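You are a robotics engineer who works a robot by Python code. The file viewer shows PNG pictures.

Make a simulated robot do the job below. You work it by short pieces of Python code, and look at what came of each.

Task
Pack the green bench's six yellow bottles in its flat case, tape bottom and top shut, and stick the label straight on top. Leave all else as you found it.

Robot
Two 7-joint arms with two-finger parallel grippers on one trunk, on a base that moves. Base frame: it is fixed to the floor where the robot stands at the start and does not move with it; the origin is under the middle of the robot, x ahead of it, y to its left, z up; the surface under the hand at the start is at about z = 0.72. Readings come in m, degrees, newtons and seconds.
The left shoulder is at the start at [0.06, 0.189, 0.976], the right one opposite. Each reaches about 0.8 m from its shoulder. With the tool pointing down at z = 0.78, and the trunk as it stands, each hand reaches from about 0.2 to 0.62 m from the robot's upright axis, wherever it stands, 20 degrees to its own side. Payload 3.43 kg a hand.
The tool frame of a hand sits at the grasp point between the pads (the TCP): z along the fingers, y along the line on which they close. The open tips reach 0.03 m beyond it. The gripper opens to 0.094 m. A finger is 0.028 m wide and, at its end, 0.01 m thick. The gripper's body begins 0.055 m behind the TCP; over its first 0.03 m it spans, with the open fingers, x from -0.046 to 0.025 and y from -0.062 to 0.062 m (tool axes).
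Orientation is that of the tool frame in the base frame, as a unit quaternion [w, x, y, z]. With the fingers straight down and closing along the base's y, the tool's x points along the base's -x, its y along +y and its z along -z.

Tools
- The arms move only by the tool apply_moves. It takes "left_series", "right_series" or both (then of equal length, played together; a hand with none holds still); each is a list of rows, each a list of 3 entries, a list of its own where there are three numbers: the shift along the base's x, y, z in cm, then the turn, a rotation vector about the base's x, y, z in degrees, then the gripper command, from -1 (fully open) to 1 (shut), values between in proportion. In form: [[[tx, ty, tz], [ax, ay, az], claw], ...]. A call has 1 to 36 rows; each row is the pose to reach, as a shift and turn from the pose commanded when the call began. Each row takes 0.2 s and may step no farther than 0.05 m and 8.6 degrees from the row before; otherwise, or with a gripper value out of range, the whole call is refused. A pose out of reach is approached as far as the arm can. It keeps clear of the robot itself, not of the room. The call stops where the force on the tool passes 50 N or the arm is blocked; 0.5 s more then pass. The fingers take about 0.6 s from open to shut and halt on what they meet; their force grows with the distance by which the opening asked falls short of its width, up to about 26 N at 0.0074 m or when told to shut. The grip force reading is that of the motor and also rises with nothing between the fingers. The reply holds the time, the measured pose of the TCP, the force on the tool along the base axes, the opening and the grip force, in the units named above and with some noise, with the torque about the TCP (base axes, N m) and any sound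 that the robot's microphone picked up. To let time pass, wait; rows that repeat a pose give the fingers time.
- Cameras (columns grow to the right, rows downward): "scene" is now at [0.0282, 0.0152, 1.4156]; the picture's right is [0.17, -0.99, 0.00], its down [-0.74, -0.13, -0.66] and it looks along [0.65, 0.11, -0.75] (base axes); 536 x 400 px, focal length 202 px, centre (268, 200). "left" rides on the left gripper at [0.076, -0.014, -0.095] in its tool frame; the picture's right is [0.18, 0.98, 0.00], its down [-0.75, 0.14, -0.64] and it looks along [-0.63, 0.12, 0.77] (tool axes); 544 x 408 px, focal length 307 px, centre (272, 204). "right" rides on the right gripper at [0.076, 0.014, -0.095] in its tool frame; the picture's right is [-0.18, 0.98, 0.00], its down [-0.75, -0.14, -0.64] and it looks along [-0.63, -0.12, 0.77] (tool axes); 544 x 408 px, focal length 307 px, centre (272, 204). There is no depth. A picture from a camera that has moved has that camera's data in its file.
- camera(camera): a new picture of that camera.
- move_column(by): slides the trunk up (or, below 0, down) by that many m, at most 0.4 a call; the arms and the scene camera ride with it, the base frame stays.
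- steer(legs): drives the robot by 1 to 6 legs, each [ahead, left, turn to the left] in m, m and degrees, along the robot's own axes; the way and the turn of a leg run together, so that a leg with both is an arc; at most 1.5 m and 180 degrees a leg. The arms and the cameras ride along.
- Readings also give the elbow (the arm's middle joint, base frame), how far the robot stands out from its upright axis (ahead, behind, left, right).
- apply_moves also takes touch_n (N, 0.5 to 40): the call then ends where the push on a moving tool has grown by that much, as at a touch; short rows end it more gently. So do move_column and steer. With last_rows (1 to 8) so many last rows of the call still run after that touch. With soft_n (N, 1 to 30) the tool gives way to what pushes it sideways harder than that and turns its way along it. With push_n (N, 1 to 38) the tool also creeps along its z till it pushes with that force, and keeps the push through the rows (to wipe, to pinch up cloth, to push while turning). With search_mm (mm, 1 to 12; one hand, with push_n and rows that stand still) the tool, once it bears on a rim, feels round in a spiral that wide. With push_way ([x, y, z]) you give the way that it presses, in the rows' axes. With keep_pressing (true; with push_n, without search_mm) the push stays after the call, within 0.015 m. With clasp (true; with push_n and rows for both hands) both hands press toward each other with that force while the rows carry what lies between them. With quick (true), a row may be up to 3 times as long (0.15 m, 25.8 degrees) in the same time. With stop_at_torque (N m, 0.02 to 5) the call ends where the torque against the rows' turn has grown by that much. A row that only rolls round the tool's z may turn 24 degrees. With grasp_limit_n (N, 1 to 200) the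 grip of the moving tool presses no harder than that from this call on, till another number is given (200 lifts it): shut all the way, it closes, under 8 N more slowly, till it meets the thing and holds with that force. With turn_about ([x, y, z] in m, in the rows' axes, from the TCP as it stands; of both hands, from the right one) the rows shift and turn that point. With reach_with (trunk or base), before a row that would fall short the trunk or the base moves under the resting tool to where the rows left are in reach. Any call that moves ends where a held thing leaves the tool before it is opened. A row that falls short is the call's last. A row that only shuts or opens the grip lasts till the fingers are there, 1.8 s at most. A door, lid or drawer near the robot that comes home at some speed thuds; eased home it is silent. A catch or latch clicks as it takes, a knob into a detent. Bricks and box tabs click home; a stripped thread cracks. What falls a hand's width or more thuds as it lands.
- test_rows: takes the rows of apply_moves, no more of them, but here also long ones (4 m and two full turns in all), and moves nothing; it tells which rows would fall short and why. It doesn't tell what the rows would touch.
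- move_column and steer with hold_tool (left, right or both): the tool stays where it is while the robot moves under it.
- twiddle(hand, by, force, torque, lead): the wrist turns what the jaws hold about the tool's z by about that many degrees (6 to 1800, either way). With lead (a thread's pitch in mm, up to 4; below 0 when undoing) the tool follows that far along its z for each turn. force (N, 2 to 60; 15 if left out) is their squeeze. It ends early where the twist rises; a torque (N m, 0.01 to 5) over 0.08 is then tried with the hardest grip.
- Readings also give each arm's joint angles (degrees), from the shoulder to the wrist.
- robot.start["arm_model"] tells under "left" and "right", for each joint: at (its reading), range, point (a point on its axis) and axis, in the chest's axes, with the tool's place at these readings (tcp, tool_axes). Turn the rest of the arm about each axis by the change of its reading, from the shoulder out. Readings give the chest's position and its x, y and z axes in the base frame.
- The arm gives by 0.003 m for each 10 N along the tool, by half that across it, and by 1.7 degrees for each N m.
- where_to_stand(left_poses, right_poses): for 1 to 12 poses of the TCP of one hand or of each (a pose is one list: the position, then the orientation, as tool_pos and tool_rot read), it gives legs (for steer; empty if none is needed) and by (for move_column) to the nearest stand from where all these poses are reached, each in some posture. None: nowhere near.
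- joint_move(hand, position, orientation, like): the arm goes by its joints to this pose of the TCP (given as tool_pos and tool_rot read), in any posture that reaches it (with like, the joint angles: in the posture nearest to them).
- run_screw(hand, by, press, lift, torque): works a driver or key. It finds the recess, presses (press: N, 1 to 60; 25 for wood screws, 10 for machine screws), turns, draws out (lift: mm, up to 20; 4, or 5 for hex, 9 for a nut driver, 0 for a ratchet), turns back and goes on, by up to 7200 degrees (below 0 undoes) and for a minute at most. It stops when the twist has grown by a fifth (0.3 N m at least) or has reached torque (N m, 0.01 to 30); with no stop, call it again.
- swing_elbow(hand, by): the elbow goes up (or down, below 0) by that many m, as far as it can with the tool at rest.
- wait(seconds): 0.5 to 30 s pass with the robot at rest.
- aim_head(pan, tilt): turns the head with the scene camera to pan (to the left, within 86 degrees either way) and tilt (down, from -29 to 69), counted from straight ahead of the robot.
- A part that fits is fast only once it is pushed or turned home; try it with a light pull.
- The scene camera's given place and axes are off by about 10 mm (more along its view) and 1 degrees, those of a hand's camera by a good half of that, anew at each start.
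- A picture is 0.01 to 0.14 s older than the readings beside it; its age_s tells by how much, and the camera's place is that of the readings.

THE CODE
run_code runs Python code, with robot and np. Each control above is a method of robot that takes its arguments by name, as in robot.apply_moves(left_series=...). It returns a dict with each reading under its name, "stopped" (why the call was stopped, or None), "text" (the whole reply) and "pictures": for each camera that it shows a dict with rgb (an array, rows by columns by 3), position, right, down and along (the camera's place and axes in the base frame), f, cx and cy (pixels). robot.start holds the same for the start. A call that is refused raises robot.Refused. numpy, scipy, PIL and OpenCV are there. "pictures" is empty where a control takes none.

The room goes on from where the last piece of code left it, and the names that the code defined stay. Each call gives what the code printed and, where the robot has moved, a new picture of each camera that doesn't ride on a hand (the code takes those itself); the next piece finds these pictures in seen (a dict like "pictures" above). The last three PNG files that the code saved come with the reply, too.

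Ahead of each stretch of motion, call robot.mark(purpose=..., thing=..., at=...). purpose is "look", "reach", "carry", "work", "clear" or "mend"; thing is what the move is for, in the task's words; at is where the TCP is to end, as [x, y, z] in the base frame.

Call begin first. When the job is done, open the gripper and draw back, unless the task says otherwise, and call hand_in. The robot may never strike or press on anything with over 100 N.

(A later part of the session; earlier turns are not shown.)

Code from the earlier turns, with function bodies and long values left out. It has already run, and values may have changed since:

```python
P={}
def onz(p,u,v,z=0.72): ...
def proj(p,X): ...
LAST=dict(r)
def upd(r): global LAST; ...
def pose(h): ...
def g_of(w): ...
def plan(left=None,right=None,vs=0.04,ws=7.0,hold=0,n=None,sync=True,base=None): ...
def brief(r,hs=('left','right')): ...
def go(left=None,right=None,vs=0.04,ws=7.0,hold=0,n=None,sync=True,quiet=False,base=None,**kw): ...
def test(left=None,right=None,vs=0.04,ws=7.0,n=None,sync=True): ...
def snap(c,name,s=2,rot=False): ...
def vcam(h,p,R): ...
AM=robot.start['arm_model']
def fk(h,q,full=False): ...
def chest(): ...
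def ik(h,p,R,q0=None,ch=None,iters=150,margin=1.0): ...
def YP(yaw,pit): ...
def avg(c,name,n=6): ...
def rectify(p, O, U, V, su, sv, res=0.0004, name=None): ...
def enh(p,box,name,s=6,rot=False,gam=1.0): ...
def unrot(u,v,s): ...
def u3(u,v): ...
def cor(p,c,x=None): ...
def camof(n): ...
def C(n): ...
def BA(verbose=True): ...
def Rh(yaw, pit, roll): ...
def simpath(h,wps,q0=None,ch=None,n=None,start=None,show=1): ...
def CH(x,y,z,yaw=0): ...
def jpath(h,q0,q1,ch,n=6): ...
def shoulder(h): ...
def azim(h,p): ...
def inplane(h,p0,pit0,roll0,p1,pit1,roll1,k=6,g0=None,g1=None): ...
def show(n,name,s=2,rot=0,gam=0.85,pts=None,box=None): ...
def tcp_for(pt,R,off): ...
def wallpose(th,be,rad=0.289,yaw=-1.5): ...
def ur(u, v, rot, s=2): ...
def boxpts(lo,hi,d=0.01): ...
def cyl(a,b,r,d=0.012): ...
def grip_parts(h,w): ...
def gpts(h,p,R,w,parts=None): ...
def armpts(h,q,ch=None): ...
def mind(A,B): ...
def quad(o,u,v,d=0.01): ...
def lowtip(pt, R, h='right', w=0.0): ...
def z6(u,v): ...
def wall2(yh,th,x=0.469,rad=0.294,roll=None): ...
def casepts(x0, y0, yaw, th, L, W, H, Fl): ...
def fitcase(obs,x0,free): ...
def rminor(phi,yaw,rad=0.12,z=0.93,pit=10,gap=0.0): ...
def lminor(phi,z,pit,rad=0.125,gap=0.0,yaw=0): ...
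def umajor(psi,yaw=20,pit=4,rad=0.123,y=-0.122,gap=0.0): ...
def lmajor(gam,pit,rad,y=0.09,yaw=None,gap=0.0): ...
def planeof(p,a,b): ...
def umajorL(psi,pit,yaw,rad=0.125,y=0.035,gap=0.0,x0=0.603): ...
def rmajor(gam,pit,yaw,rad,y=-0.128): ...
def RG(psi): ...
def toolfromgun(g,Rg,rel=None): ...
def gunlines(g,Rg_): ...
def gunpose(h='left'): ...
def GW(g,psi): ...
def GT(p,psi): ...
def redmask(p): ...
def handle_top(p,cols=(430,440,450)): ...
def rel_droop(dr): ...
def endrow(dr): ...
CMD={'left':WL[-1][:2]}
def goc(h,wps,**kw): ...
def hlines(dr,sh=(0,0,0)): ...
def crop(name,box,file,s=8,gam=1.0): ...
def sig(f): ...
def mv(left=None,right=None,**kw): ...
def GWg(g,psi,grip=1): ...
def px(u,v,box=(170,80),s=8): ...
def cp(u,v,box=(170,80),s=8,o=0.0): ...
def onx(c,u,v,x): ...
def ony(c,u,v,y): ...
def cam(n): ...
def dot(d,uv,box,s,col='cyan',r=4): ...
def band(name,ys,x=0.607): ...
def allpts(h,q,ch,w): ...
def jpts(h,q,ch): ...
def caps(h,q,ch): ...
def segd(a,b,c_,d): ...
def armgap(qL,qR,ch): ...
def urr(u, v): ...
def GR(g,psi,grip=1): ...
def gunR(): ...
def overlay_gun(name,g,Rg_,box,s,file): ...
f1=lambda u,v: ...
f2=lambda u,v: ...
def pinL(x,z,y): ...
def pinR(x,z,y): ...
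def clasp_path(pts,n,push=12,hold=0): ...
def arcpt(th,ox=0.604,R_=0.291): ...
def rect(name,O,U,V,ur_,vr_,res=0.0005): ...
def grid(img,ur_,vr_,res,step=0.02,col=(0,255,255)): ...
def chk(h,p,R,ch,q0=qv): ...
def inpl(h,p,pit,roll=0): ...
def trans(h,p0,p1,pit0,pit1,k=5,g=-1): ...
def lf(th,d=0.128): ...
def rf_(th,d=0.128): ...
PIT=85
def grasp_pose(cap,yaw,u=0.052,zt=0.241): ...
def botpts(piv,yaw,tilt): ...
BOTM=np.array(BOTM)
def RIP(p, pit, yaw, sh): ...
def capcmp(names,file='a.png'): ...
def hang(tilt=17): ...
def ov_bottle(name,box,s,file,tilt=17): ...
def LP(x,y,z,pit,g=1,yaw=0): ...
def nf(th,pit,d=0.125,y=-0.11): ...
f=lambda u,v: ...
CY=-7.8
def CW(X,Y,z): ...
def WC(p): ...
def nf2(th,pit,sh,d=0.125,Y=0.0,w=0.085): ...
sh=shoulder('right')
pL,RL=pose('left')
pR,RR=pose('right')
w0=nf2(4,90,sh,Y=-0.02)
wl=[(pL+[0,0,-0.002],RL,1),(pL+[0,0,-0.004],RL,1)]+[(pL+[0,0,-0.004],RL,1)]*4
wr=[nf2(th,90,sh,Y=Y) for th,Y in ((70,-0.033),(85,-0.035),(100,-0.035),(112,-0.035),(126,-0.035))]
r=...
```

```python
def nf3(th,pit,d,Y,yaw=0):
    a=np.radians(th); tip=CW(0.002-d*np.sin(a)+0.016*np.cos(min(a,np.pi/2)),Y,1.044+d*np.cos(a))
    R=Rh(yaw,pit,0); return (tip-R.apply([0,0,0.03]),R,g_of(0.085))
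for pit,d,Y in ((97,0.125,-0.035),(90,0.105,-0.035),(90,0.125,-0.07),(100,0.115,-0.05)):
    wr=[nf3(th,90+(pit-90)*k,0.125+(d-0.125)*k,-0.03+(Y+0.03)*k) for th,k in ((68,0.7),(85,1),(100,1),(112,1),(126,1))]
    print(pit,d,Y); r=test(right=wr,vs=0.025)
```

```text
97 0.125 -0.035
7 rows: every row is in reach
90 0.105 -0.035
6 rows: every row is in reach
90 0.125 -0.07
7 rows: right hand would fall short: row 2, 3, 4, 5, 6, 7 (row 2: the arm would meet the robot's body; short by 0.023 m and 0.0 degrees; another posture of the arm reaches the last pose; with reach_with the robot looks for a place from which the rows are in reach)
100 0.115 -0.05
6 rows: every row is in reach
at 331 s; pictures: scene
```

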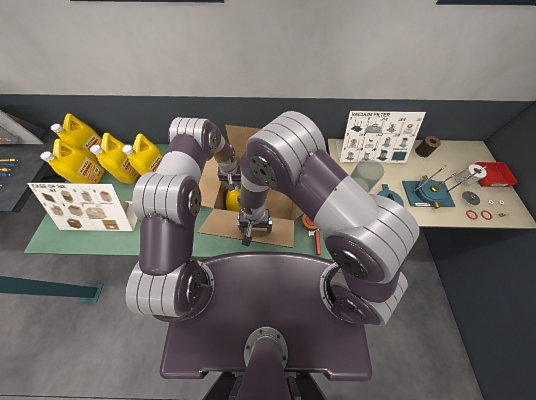

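```python
pit,d,Y=97,0.122,-0.035
wr=[nf3(th,90+(pit-90)*k,0.125+(d-0.125)*k,-0.03+(Y+0.03)*k) for th,k in ((68,0.7),(85,1),(100,1),(112,1),(126,1))]
robot.mark(purpose='work',thing='near top flap of the case',at=list(wr[-1][0].round(3)))
r=mv(right=wr,vs=0.025,hold=1); brief(r,['left'])
avg('right','r202',3); avg('scene','s202',3); avg('left','l202',3); show('r202','a.png',1.6); crop('s202',(180,105,340,255),'b.png',6,0.8); show('l202','c.png',1.6)
```

```text
t 332.4 stopped: None
right pos [ 0.3068 -0.0023  1.0037] z [-0.124 -0.002 -0.992] y [ 0.006  1.    -0.002] F [-2.2, 0.8, 2.6] T [-0.1, 0.09, -0.11] w 0.0852 gf 0.0 q [-43.5, 49.0, 45.6, 81.1, 26.8, 10.5, 17.2]
  | right joints allow a turn about the tool's z of: [210.0, -200.0]
  | robot x, y, heading: [0.0269, -0.0409, 0.0]
  | chest position: [0.0335, -0.0394, 1.4171]
t 332.4 stopped: None
left pos [0.5496 0.1194 1.0555] z [ 0.038  0.006 -0.999] y [-0.002  1.     0.006] F [-1.8, -0.7, -15.5] T [-0.11, 0.01, -0.01] w 0.0443 gf 21.3 q [-3.9, 58.1, 24.2, 70.7, -1.2, 24.8, 5.1]
  | right joints allow a turn about the tool's z of: [210.0, -200.0]
  | robot x, y, heading: [0.0269, -0.0409, 0.0]
  | chest position: [0.0335, -0.0394, 1.4171]
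at 332 s; pictures: scene, a.png, b.png, c.png
```

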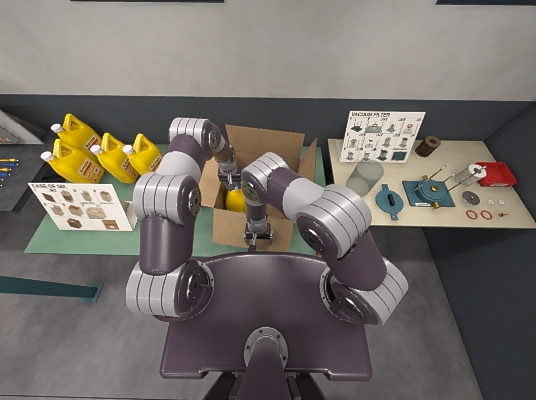

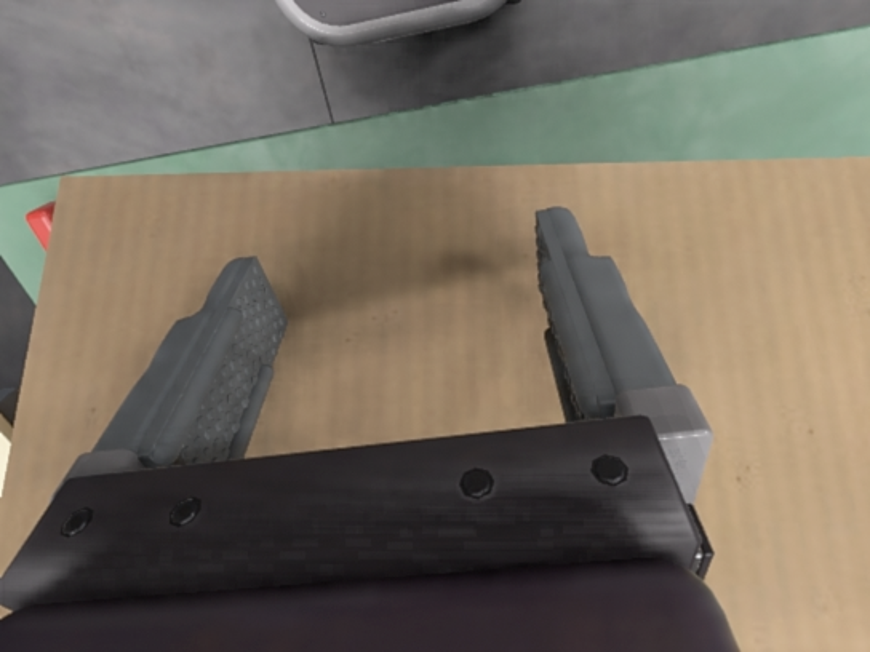

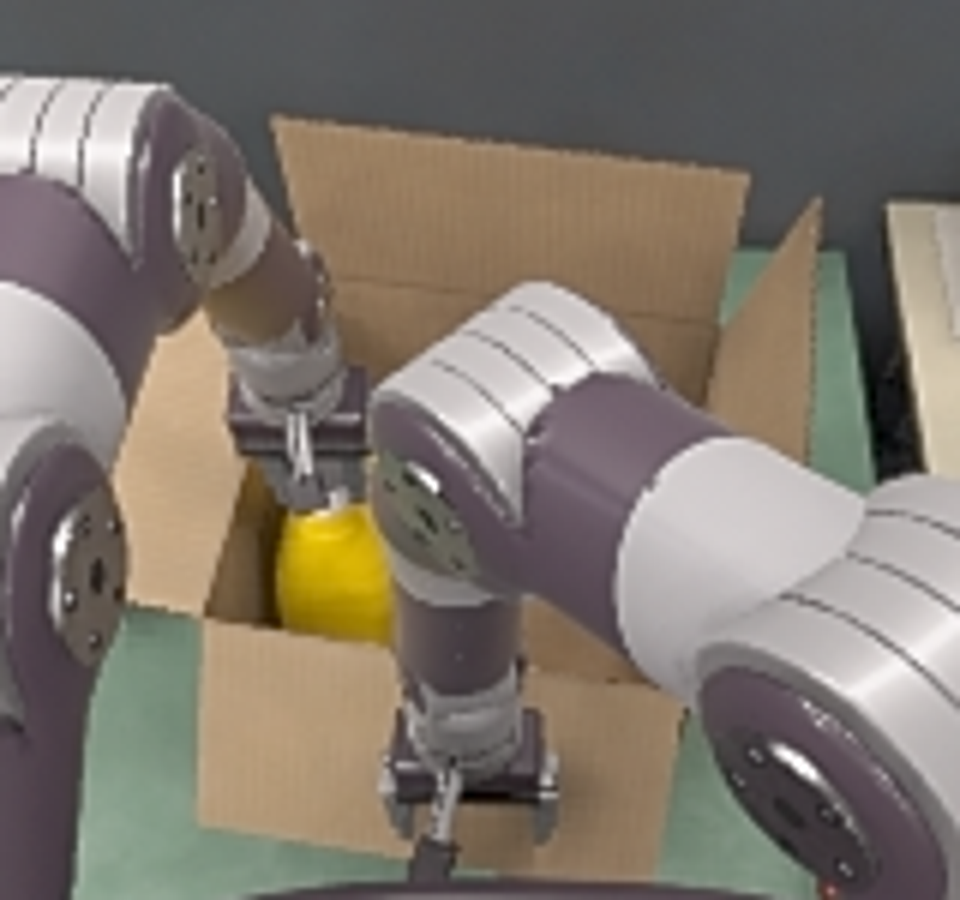

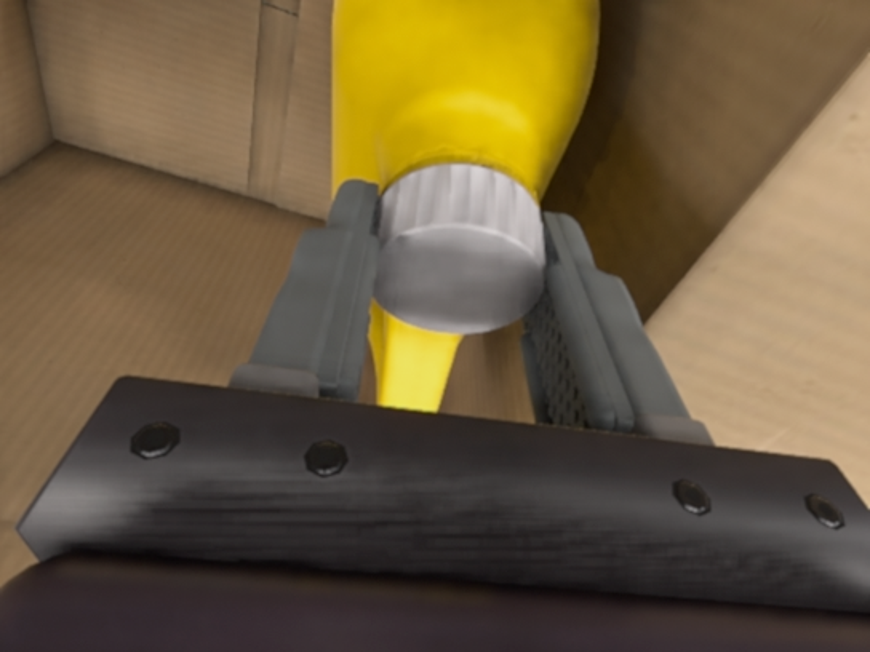

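```python
pL,RL=pose('left'); piv=pL+RL.apply([0,0,0.016]); c0=WC(piv); print(c0)
shL=shoulder('left')
def PV(X,Y,zp,pit,yaw=None,g=1,sh=None):
    yaw=CY if yaw is None else yaw
    p=CW(X,Y,zp); R=Rh(yaw,pit,0); return (p-R.apply([0,0,0.016]),R,g)
Xe=c0[0]+0.031; Rr=np.hypot(0.031,0.314); zf=c0[2]-0.314
wl=[]
for s in (0.33,0.66,1.0):
    X=c0[0]+(0.062-c0[0])*s
    wl.append(PV(X,c0[1]+(0.116-c0[1])*s,zf+np.sqrt(Rr**2-(Xe-X)**2)+0.001,88-2*s,CY*s))
print([w[0].round(4) for w in wl])
r=test(left=wl,vs=0.012)
if 'every row' in r['text']:
    robot.mark(purpose='carry',thing='yellow bottle',at=list(wl[-1][0].round(3)))
    CMD.pop('left',None)
    r=mv(left=wl,vs=0.012,hold=2); brief(r,['right'])
    avg('scene','s203',3); avg('left','l203',3); crop('s203',(180,105,340,255),'b.png',6,0.8); show('l203','c.png',1.6)
```

```text
[0.1313 0.1189 1.0395]
[array([0.5267, 0.1217, 1.0534]), array([0.5037, 0.1239, 1.0485]), array([0.4801, 0.1262, 1.0416])]
6 rows: every row is in reach
t 334.0 stopped: None
left pos [0.4817 0.1285 1.0408] z [ 0.07   0.002 -0.998] y [0.126 0.992 0.01 ] F [-2.4, 3.8, -10.2] T [0.25, -0.13, 0.24] w 0.0443 gf 21.7 q [-3.2, 50.0, 33.7, 83.6, -2.7, 8.6, -1.5]
  | left joints allow a turn about the tool's z of: [160.0, -180.0]
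  | robot x, y, heading: [0.027, -0.0408, 0.0]
  | chest position: [0.0313, -0.0395, 1.4173]
t 334.0 stopped: None
right pos [ 0.307  -0.0018  1.0038] z [-0.124  0.    -0.992] y [ 0.008  1.    -0.   ] F [-2.9, -0.4, 3.1] T [-0.05, 0.07, -0.1] w 0.0851 gf 0.1 q [-43.3, 49.0, 45.8, 80.9, 27.0, 10.6, 16.8]
  | left joints allow a turn about the tool's z of: [160.0, -180.0]
  | robot x, y, heading: [0.027, -0.0408, 0.0]
  | chest position: [0.0313, -0.0395, 1.4173]
at 334 s; pictures: scene, b.png, c.png
```

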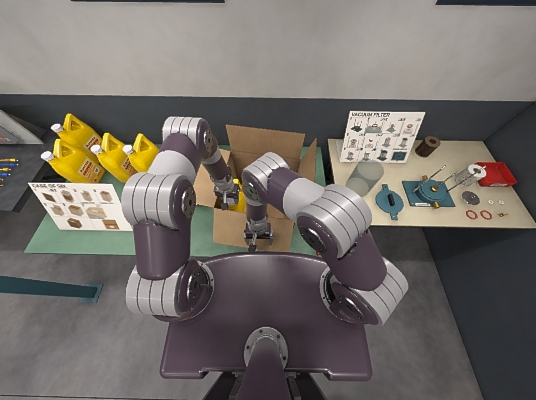

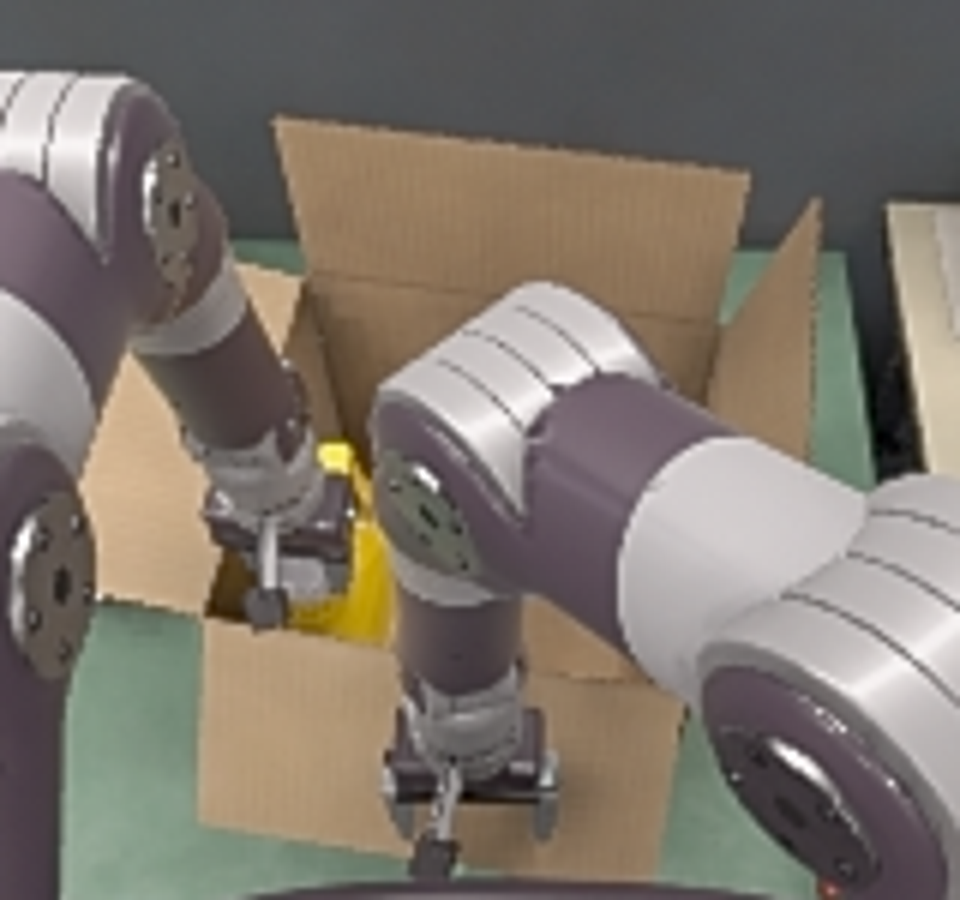

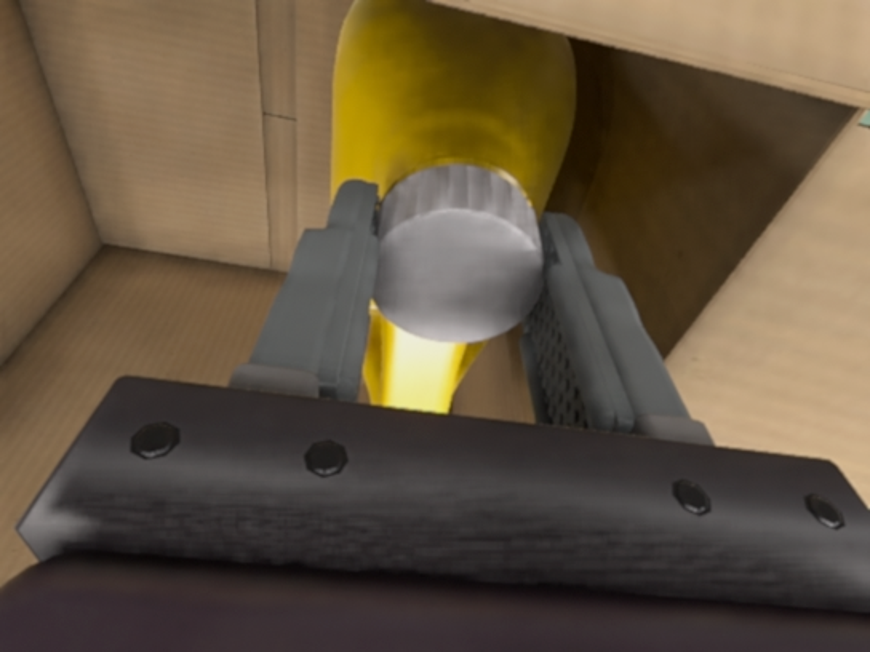

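```python
def case_lines(z=1.044,inner=True):
    x0,x1,y0=(0.003,0.328,0.1735) if inner else (0,0.331,0.1765)
    K=[(x0,-y0),(x0,y0),(x1,y0),(x1,-y0)]; L=[]
    for i in range(4):
        a,b=K[i],K[(i+1)%4]
        for s in range(8):
            L.append([CW(a[0]+(b[0]-a[0])*s/8,a[1]+(b[1]-a[1])*s/8,z),CW(a[0]+(b[0]-a[0])*(s+1)/8,a[1]+(b[1]-a[1])*(s+1)/8,z)])
    return L
f=hang(4)
pts=case_lines()+case_lines(0.728)+[f(q) for q in BOTM]+[f([u,s*0.012,-0.02+u*0.2]) for u in (0.04,0.06,0.08) for s in (-1,1)]
show('l203','c.png',2,rot=180,gam=0.7,pts=pts); show('s203','b.png',6,pts=pts,box=(180,105,340,255))
```

```text
at 334 s; pictures: c.png, b.png
```

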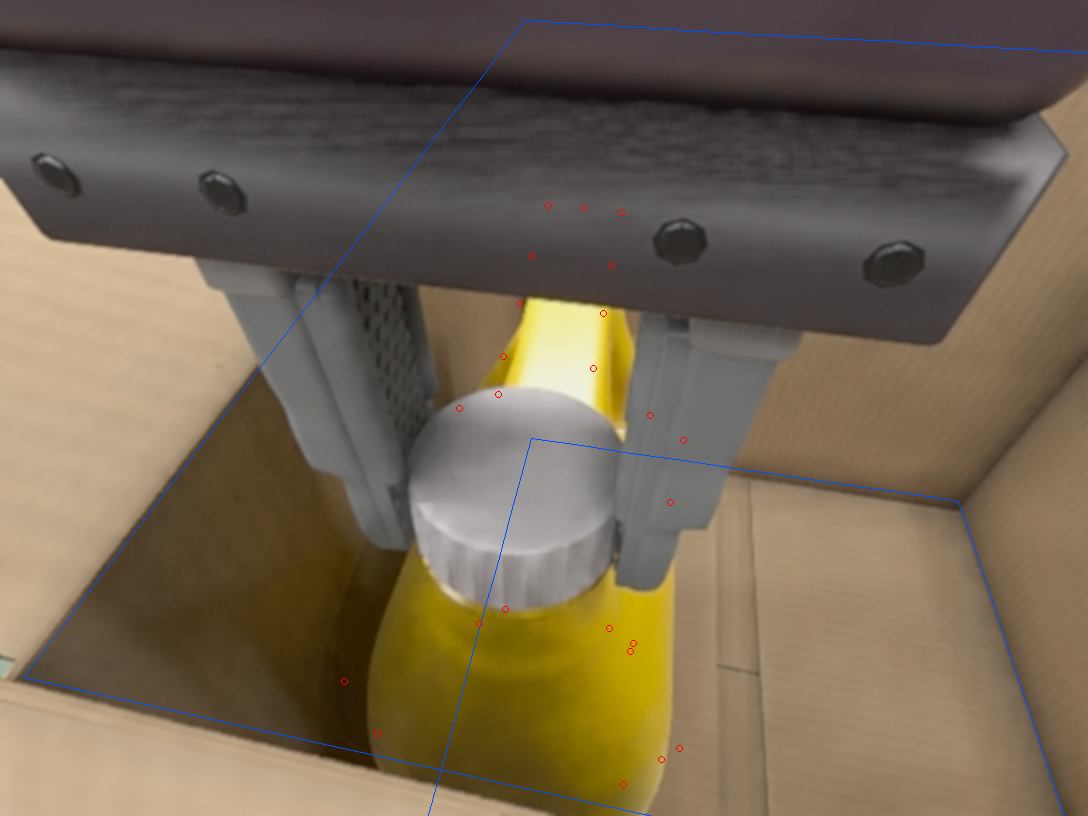

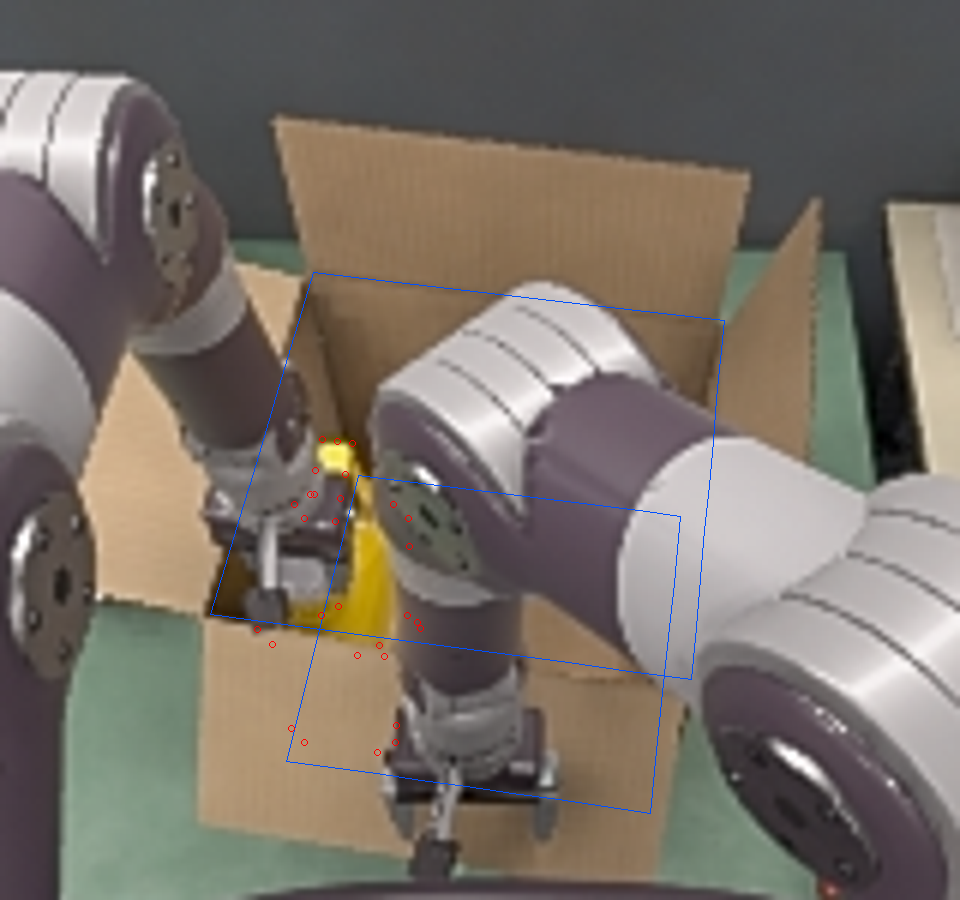

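```python
wl=[PV(0.048,0.119,1.0235,85),PV(0.035,0.1195,1.0215,85),PV(0.034,0.1195,1.0135,85)]
r=test(left=wl,vs=0.008)
if 'every row' in r['text']:
    robot.mark(purpose='carry',thing='yellow bottle',at=list(wl[-1][0].round(3)))
    r=mv(left=wl,vs=0.008,hold=2); brief(r,['right'])
    avg('left','l204',3); f=hang(0); show('l204','c.png',2,rot=180,gam=0.7,pts=case_lines()+case_lines(0.728)+[f(q) for q in BOTM]); print(WC(pose('left')[0]))
```

```text
5 rows: every row is in reach
t 335.5 stopped: None
left pos [0.4585 0.1326 1.0328] z [ 0.095 -0.009 -0.995] y [0.136 0.991 0.005] F [5.7, 0.9, 5.0] T [-0.18, 0.02, 0.11] w 0.0443 gf 21.5 q [-2.3, 47.0, 38.9, 86.3, 6.2, 2.2, -11.7]
  | left joints allow a turn about the tool's z of: [160.0, -340.0]
  | robot x, y, heading: [0.0271, -0.0409, 0.0]
  | chest position: [0.0331, -0.0398, 1.4175]
t 335.5 stopped: None
right pos [ 0.3072 -0.0024  1.0036] z [-0.124  0.    -0.992] y [ 0.008  1.    -0.   ] F [-2.8, -0.3, 2.1] T [-0.11, 0.05, -0.09] w 0.0852 gf 0.0 q [-43.4, 49.0, 45.8, 80.8, 27.0, 10.5, 16.9]
  | left joints allow a turn about the tool's z of: [160.0, -340.0]
  | robot x, y, heading: [0.0271, -0.0409, 0.0]
  | chest position: [0.0331, -0.0398, 1.4175]
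[0.0386 0.1195 1.0328]
at 336 s; pictures: scene, c.png
```

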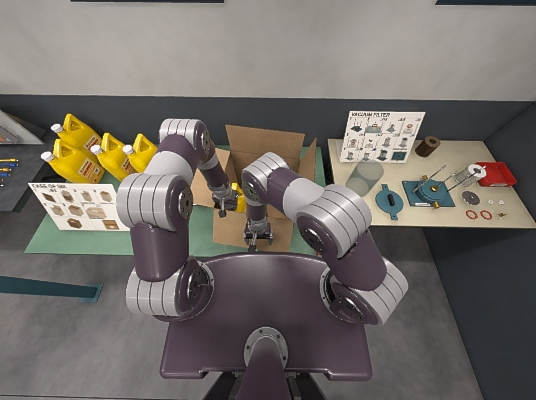

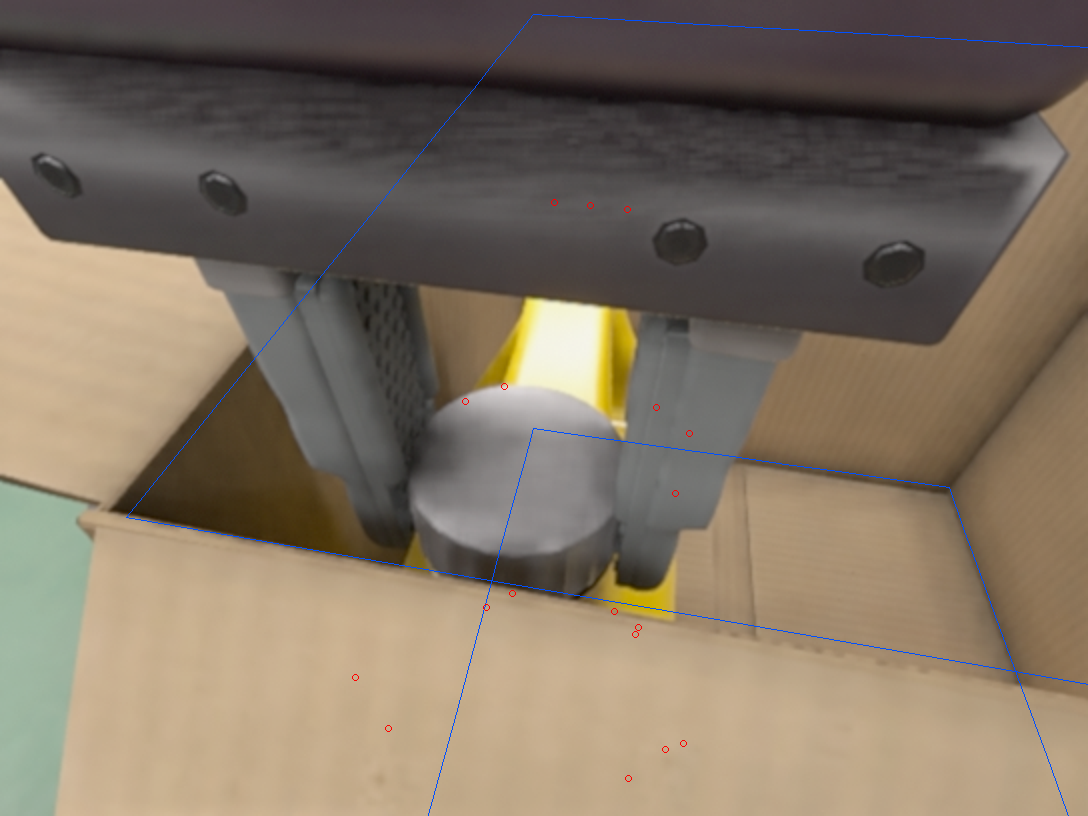

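```python
ch0=CH(0,0,1.4176); sh0=np.array([0.059,0.189,1.4176]); qv0=np.array([0,50,30,85,0,15,0.])
print(np.array(AM['left']['range']).tolist())
print('z\\r ',[0.35,0.40,0.45,0.50,0.55,0.58,0.62,0.66])
for z in (1.017,1.08,1.15,1.25,1.33,1.38,1.44):
    row=[]
    for r_ in (0.35,0.40,0.45,0.50,0.55,0.58,0.62,0.66):
        best=None
        for pit in range(92,44,-2):
            q,e,er=ik('left',np.array([0.059+r_,0.189,z]),Rh(0,pit,0),qv0,ch0,iters=80,margin=2)
            if e<0.001 and er<0.4: best=(pit,int(q[1]),int(q[3]),int(q[5])); break
        row.append(best)
    print(z,row)
print([l for l in LAST['text'].split('\n') if l.startswith('stands')])
```

```text
[[-129.0, 129.0], [-18.0, 155.0], [-26.0, 95.0], [2.0, 147.0], [-164.0, 164.0], [-115.0, 55.0], [-172.0, 172.0]]
z\r  [0.35, 0.4, 0.45, 0.5, 0.55, 0.58, 0.62, 0.66]
1.017 [(92, 53, 85, 9), (92, 59, 76, 18), (92, 67, 65, 28), (92, 78, 51, 39), (90, 94, 32, 52), (84, 102, 23, 53), (72, 105, 20, 42), (56, 105, 21, 22)]
1.08 [(92, 42, 93, 13), (92, 48, 83, 21), (92, 56, 72, 31), (92, 66, 59, 41), (90, 79, 43, 51), (86, 87, 37, 53), (78, 99, 27, 53), (64, 95, 25, 35)]
1.15 [(92, 31, 100, 20), (92, 38, 90, 28), (92, 46, 78, 36), (92, 56, 65, 45), (90, 73, 58, 53), (84, 71, 46, 50), (78, 80, 35, 51), (70, 95, 23, 53)]
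1.25 [(92, 18, 105, 34), (92, 26, 94, 40), (92, 35, 82, 47), (90, 45, 71, 52), (84, 52, 61, 52), (80, 56, 55, 51), (74, 63, 47, 50), (68, 73, 35, 51)]
1.33 [(92, 11, 105, 48), (92, 20, 94, 53), (88, 28, 87, 53), (84, 41, 84, 53), (78, 41, 66, 52), (74, 46, 61, 51), (70, 54, 50, 52), (64, 63, 40, 52)]
1.38 [(90, 20, 118, 53), (86, 16, 99, 53), (82, 20, 87, 52), (78, 28, 78, 52), (74, 38, 71, 53), (70, 41, 62, 51), (66, 49, 52, 52), (60, 57, 43, 51)]
1.44 [(80, 6, 115, 53), (78, 12, 104, 53), (74, 13, 89, 51), (72, 27, 84, 53), (68, 34, 73, 53), (64, 35, 64, 51), (60, 43, 54, 51), (56, 58, 47, 53)]
['stands out: [0.472, 0.245, 0.264, 0.28]']
at 336 s; pictures: none, as the robot has not moved
```

```python
pL,RL=pose('left'); CMD.pop('left',None)
robot.mark(purpose='clear',thing='yellow bottle',at=[0.62,0.15,1.21])
r=mv(left=[(pL+[0.003,0,0.002],RL,g_of(0.058))],n=2,hold=1)
pL,RL=CMD['left']
wl=[(pL+[0.002,0,0.04],RL,g_of(0.058)),(pL+[0.03,0.003,0.10],RL,g_of(0.062)),(pL+[0.09,0.01,0.16],Rh(-7,85,0),g_of(0.066)),(np.array([0.62,0.148,1.21]),Rh(-7,85,0),g_of(0.066))]
wr=[nf3(100,97,0.122,-0.035),nf3(72,95,0.118,-0.04),(np.array([0.345,-0.05,1.22]),Rh(0,90,0),g_of(0.085)),(np.array([0.457,-0.29,1.31]),Rh(0,85,0),g_of(0.085))]
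r=test(left=wl,right=wr,vs=0.04)
if 'every row' in r['text']:
    r=mv(left=wl,right=wr,vs=0.04)
    avg('scene','s205',3); avg('left','l205',3); show('l205','c.png',2,rot=180,gam=0.7,pts=case_lines()+case_lines(0.728)); show('s205','b.png',6,pts=case_lines(),box=(180,105,340,255))
```

```text
t 337.2 stopped: None
left pos [0.4564 0.135  1.0273] z [ 0.086 -0.008 -0.996] y [0.138 0.99  0.004] F [-0.5, -0.4, 0.2] T [0.03, 0.04, 0.0] w 0.0585 gf 0.1 q [-2.0, 47.9, 39.6, 84.7, 6.9, 2.8, -12.8]
  | left joints allow a turn about the tool's z of: [160.0, -340.0]
  | robot x, y, heading: [0.027, -0.0408, 0.0]
  | chest position: [0.0319, -0.0409, 1.4177]
14 rows: every row is in reach
t 341.1 stopped: None
left pos [0.6173 0.1492 1.2039] z [ 0.077 -0.013 -0.997] y [ 0.118  0.993 -0.003] F [0.8, 0.2, 0.7] T [0.0, -0.01, 0.03] w 0.0665 gf 0.1 q [0.6, 49.5, 15.3, 65.2, 1.1, 45.5, -8.1]
right pos [ 0.4562 -0.2915  1.3109] z [ 0.084  0.    -0.996] y [0. 1. 0.] F [1.0, 0.2, -0.2] T [-0.01, 0.0, -0.04] w 0.0852 gf 0.1 q [9.9, 11.2, 20.1, 105.9, 1.5, 37.9, -10.9]
  | left joints allow a turn about the tool's z of: [160.0, -180.0]
  | right joints allow a turn about the tool's z of: [180.0, -160.0]
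  | robot x, y, heading: [0.027, -0.0409, 0.0]
  | chest position: [0.0315, -0.0418, 1.4179]
at 341 s; pictures: scene, c.png, b.png
```

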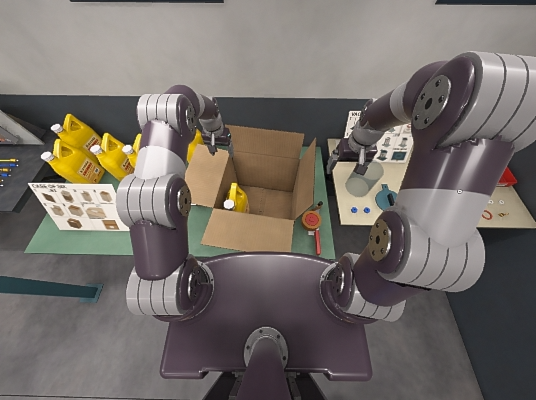

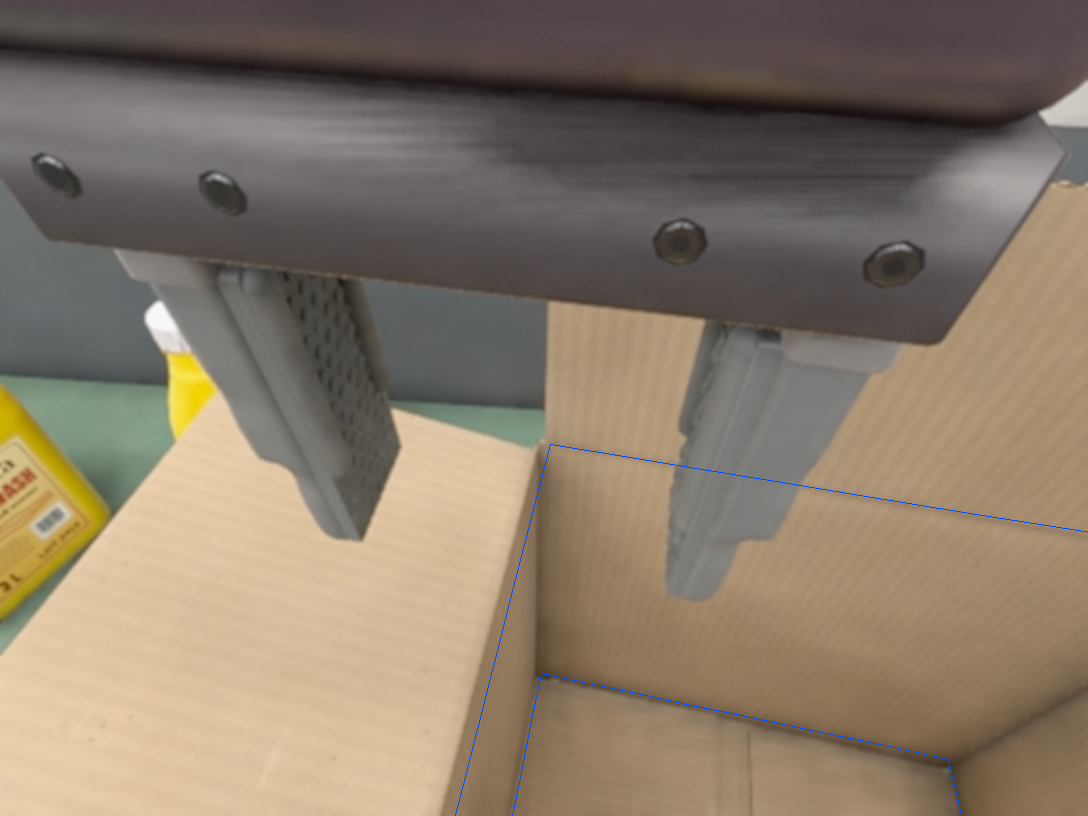

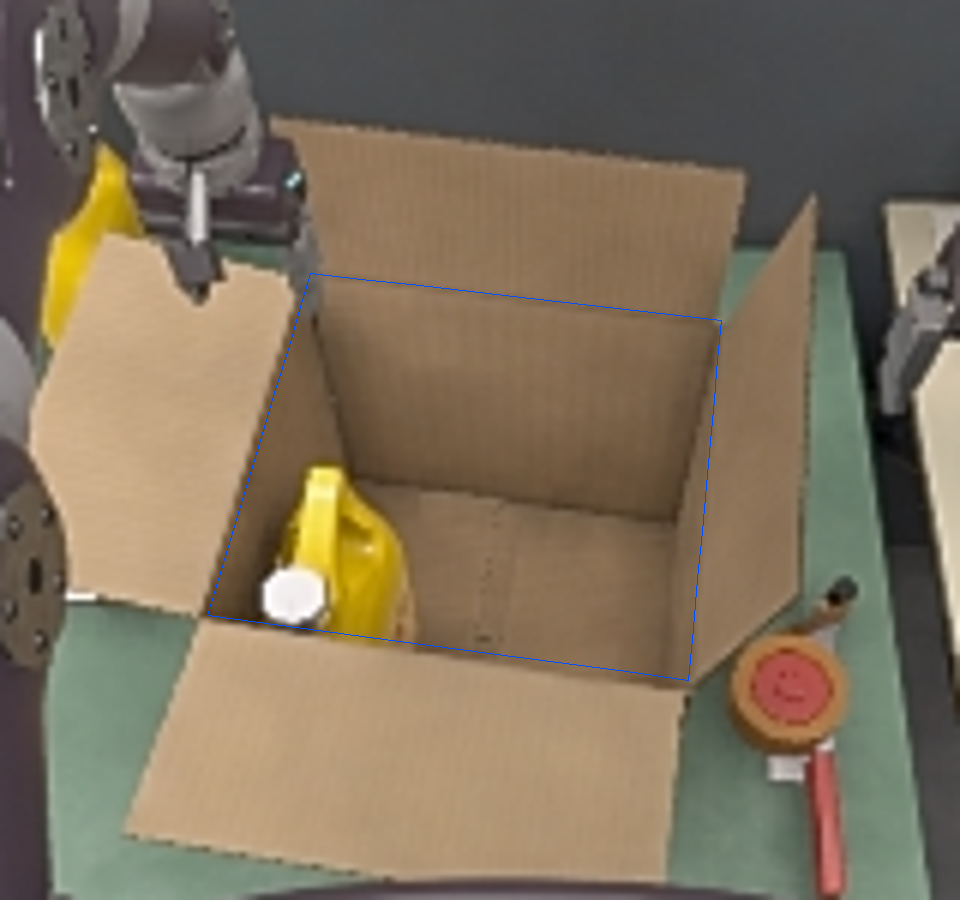

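```python
c=cam('s205')
for th in (60,70,80,90,100):
    a=np.radians(th); X=CW(-0.162*np.sin(a),0.1735,1.044+0.162*np.cos(a)); print(th,X.round(3),((proj(c,X)-[180,105])*6).round())
for th in (10,20,30):
    a=np.radians(th); X=CW(0.328,-0.1765-0.162*np.sin(a),1.044+0.162*np.cos(a)); print('right',th,X.round(3),((proj(c,X)-[180,105])*6).round())
for th in (-5,0,5,10):
    a=np.radians(th); X=CW(0.33+0.162*np.sin(a),-0.1735,1.044+0.162*np.cos(a)); print('far',th,X.round(3),((proj(c,X)-[180,105])*6).round())
def base_xy():
    for l in LAST['text'].split('\n'):
        if l.startswith('robot x, y'): return np.array(eval(l.split(':')[1]))
def drive(x,y,hd=0,via=(),**kw):
    b=base_xy(); legs=[]; cur=b.copy()
    for i,t in enumerate(list(via)+[(x,y)]):
        a=np.radians(cur[2]); d=np.array(t)-cur[:2]
        turn=(hd-cur[2]) if i==len(via) and abs(hd-cur[2])>0.5 else 0
        legs.append([float(d[0]*np.cos(a)+d[1]*np.sin(a)),float(-d[0]*np.sin(a)+d[1]*np.cos(a)),float(turn)]); cur=np.array([t[0],t[1],cur[2]+turn])
    r=upd(robot.steer(legs=legs,**kw)); CMD.clear(); brief(r); return r
robot.mark(purpose='reach',thing='yellow bottle',at=[0.865,0.426,1.204])
r=drive(0.275,0.237)
avg('left','l206',4); show('l206','c.png',2,rot=180,gam=0.8,pts=[[0.882,0.424,1.016]])
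```

```text
60 [0.289 0.21  1.125] [113. 767.]
70 [0.277 0.212 1.099] [119. 799.]
80 [0.269 0.213 1.072] [129. 823.]
90 [0.267 0.213 1.044] [140. 839.]
100 [0.269 0.213 1.016] [153. 847.]
right 10 [ 0.701 -0.228  1.204] [797. 178.]
right 20 [ 0.697 -0.255  1.196] [834. 190.]
right 30 [ 0.694 -0.28   1.184] [866. 206.]
far -5 [ 0.693 -0.195  1.205] [752. 184.]
far 0 [ 0.707 -0.197  1.206] [754. 169.]
far 5 [ 0.721 -0.199  1.205] [755. 155.]
far 10 [ 0.735 -0.201  1.204] [756. 143.]
t 344.0 stopped: None
left pos [0.8645 0.4345 1.203 ] z [ 0.075 -0.012 -0.997] y [ 0.118  0.993 -0.003] F [0.1, 1.2, -0.5] T [-0.02, -0.01, 0.04] w 0.0665 gf 0.1 q [0.6, 49.5, 15.2, 65.2, 1.1, 45.5, -8.1]
right pos [ 0.7045 -0.0051  1.3103] z [ 0.084 -0.002 -0.996] y [ 0.     1.    -0.002] F [0.5, -0.4, -0.1] T [0.01, 0.04, 0.0] w 0.0852 gf 0.1 q [9.8, 11.3, 20.1, 105.8, 1.5, 37.9, -10.8]
  | robot x, y, heading: [0.2745, 0.2409, -0.1]
  | chest position: [0.2803, 0.243, 1.4172]
at 344 s; pictures: scene, c.png
```

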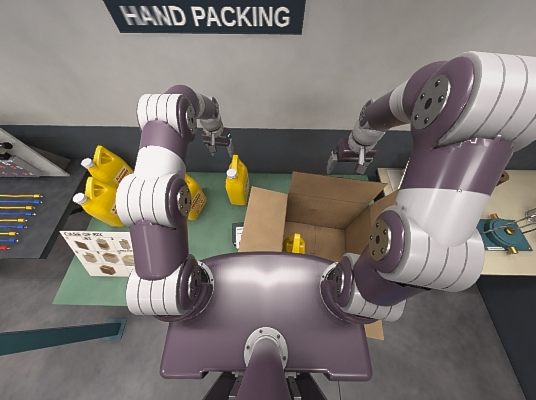

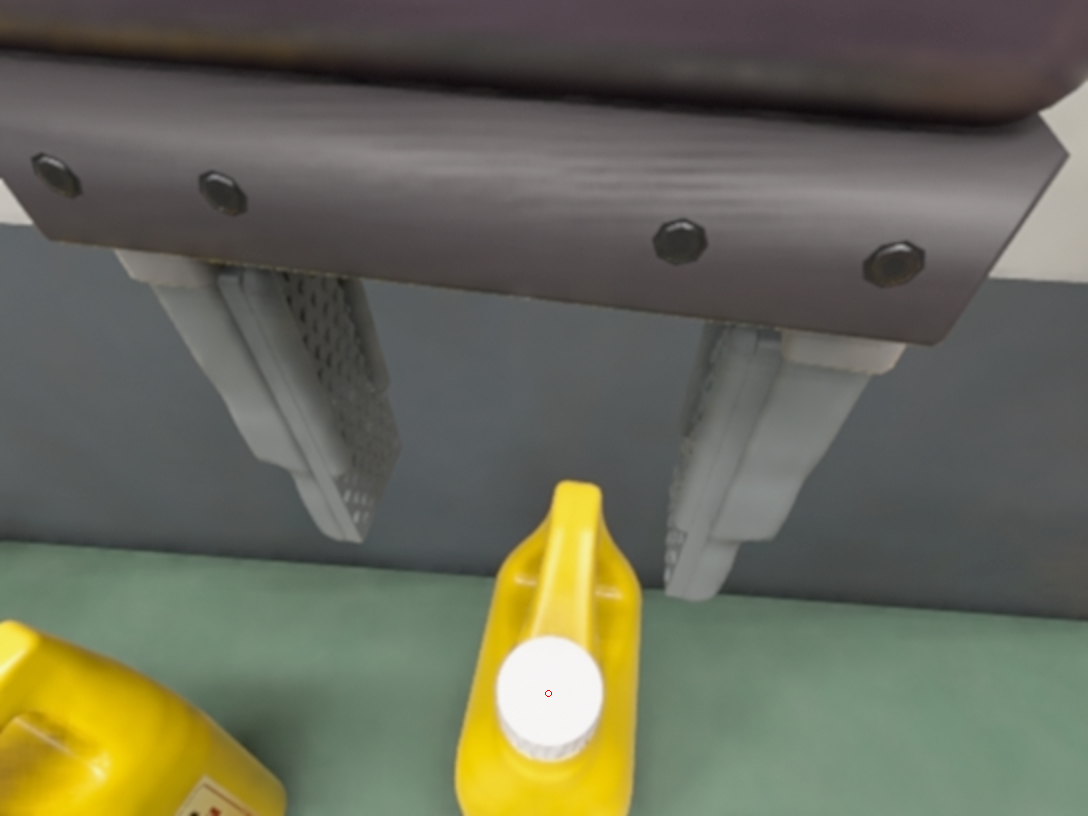

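```python
def r180(u,v,s=2): return (544-u/s,408-v/s)
c=cam('l206'); cap=onz(c,*r180(550,690.5),1.016); ap=onz(c,*r180(578,486),1.016); yaw=np.degrees(np.arctan2(*(ap-cap)[[1,0]])); print(cap,ap,yaw,PIT)
pg,Rg=grasp_pose(cap,yaw,u=0.001,zt=0.267); print(pg)
wl=[(pg+[-0.004,0,0.06],Rg,g_of(0.066)),(pg,Rg,g_of(0.066))]
r=test(left=wl,vs=0.03)
if 'every row' in r['text']:
    robot.mark(purpose='reach',thing='yellow bottle',at=list(pg.round(3)))
    r=mv(left=wl,vs=0.03)
    avg('left','l207',3); show('l207','c.png',2,rot=180,gam=0.9,pts=[cap])
print([k for k in P if k.startswith('l')][-16:])
```

```text
[0.8833 0.4236 1.016 ] [0.9952 0.4138 1.016 ] -4.984425131231087 85
[0.8817 0.4237 1.0172]
7 rows: every row is in reach
t 345.7 stopped: None
left pos [0.8791 0.4198 1.0165] z [ 0.084 -0.008 -0.996] y [ 0.088  0.996 -0.   ] F [-1.1, 0.6, 0.2] T [-0.03, 0.02, -0.02] w 0.0665 gf 0.0 q [-0.8, 81.4, 12.3, 43.1, 0.6, 38.3, -4.7]
  | left joints allow a turn about the tool's z of: [160.0, -170.0]
  | robot x, y, heading: [0.2744, 0.2408, -0.1]
  | chest position: [0.2789, 0.2417, 1.417]
['l_d', 'l_f', 'l_h', 'l_i', 'l_j', 'l_k', 'l_k1', 'l_k2', 'l_k3', 'l200', 'l202', 'l203', 'l204', 'l205', 'l206', 'l207']
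at 346 s; pictures: scene, c.png
```

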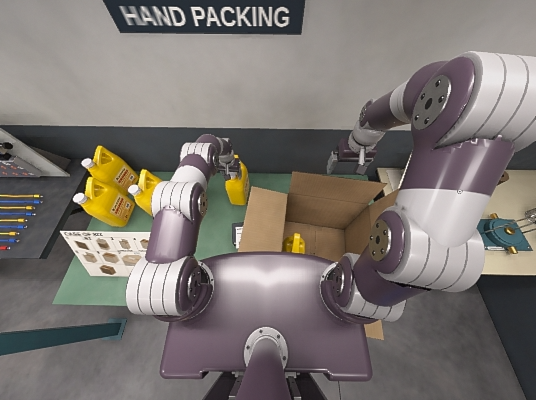

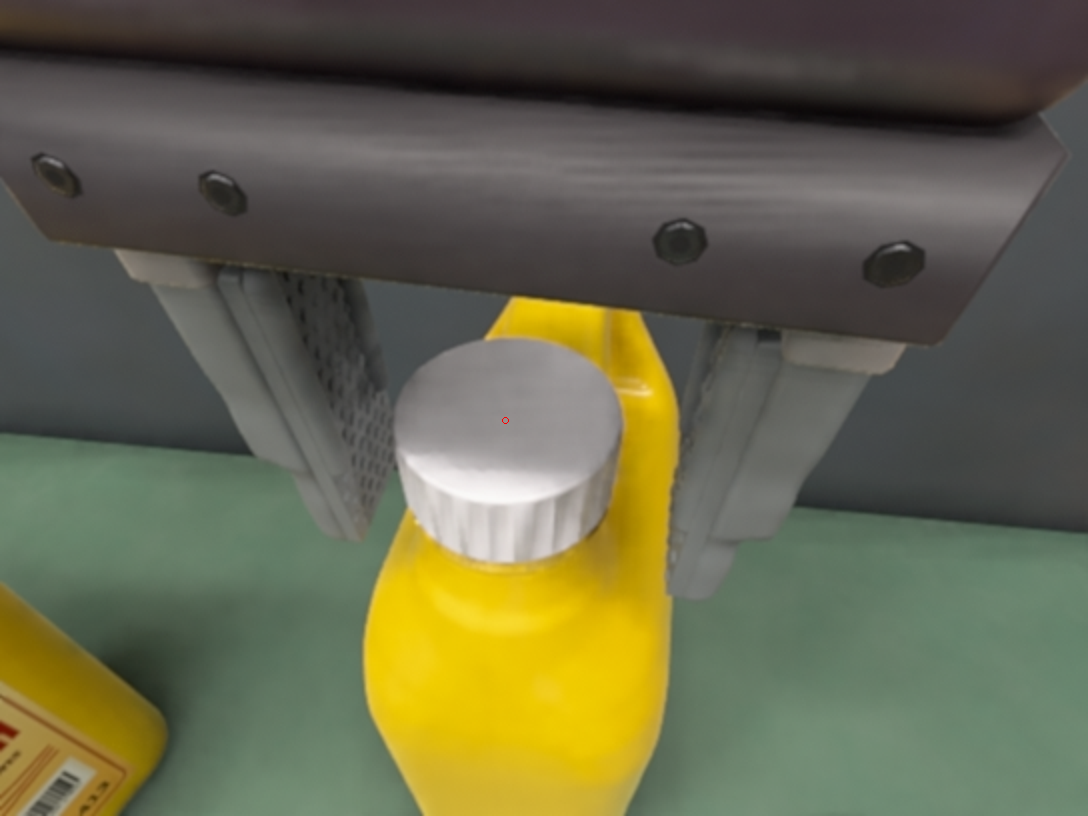

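```python
capcmp(['l_h','l_i','l_j'],'a.png'); capcmp(['l_k','l204','l207'],'b.png')
for n in ['l_f','l_h','l_i','l_j','l_k','l_k1']: print(n,np.round(P[n]['position'],4),np.round(P[n]['along'],3))
print(np.round(P['l207']['position'],4))
```

```text
l_f [0.5264 0.1942 1.3415] [ 0.685  0.165 -0.71 ]
l_h [0.6022 0.51   1.245 ] [ 0.703  0.065 -0.708]
l_i [0.6259 0.5152 1.0928] [ 0.704  0.002 -0.71 ]
l_j [0.6356 0.5132 1.0926] [ 0.704  0.005 -0.71 ]
l_k [0.4701 0.1048 1.1495] [ 0.657  0.121 -0.744]
l_k1 [0.563  0.4142 1.5109] [ 0.761  0.135 -0.635]
[0.7937 0.4139 1.1054]
at 346 s; pictures: a.png, b.png
```

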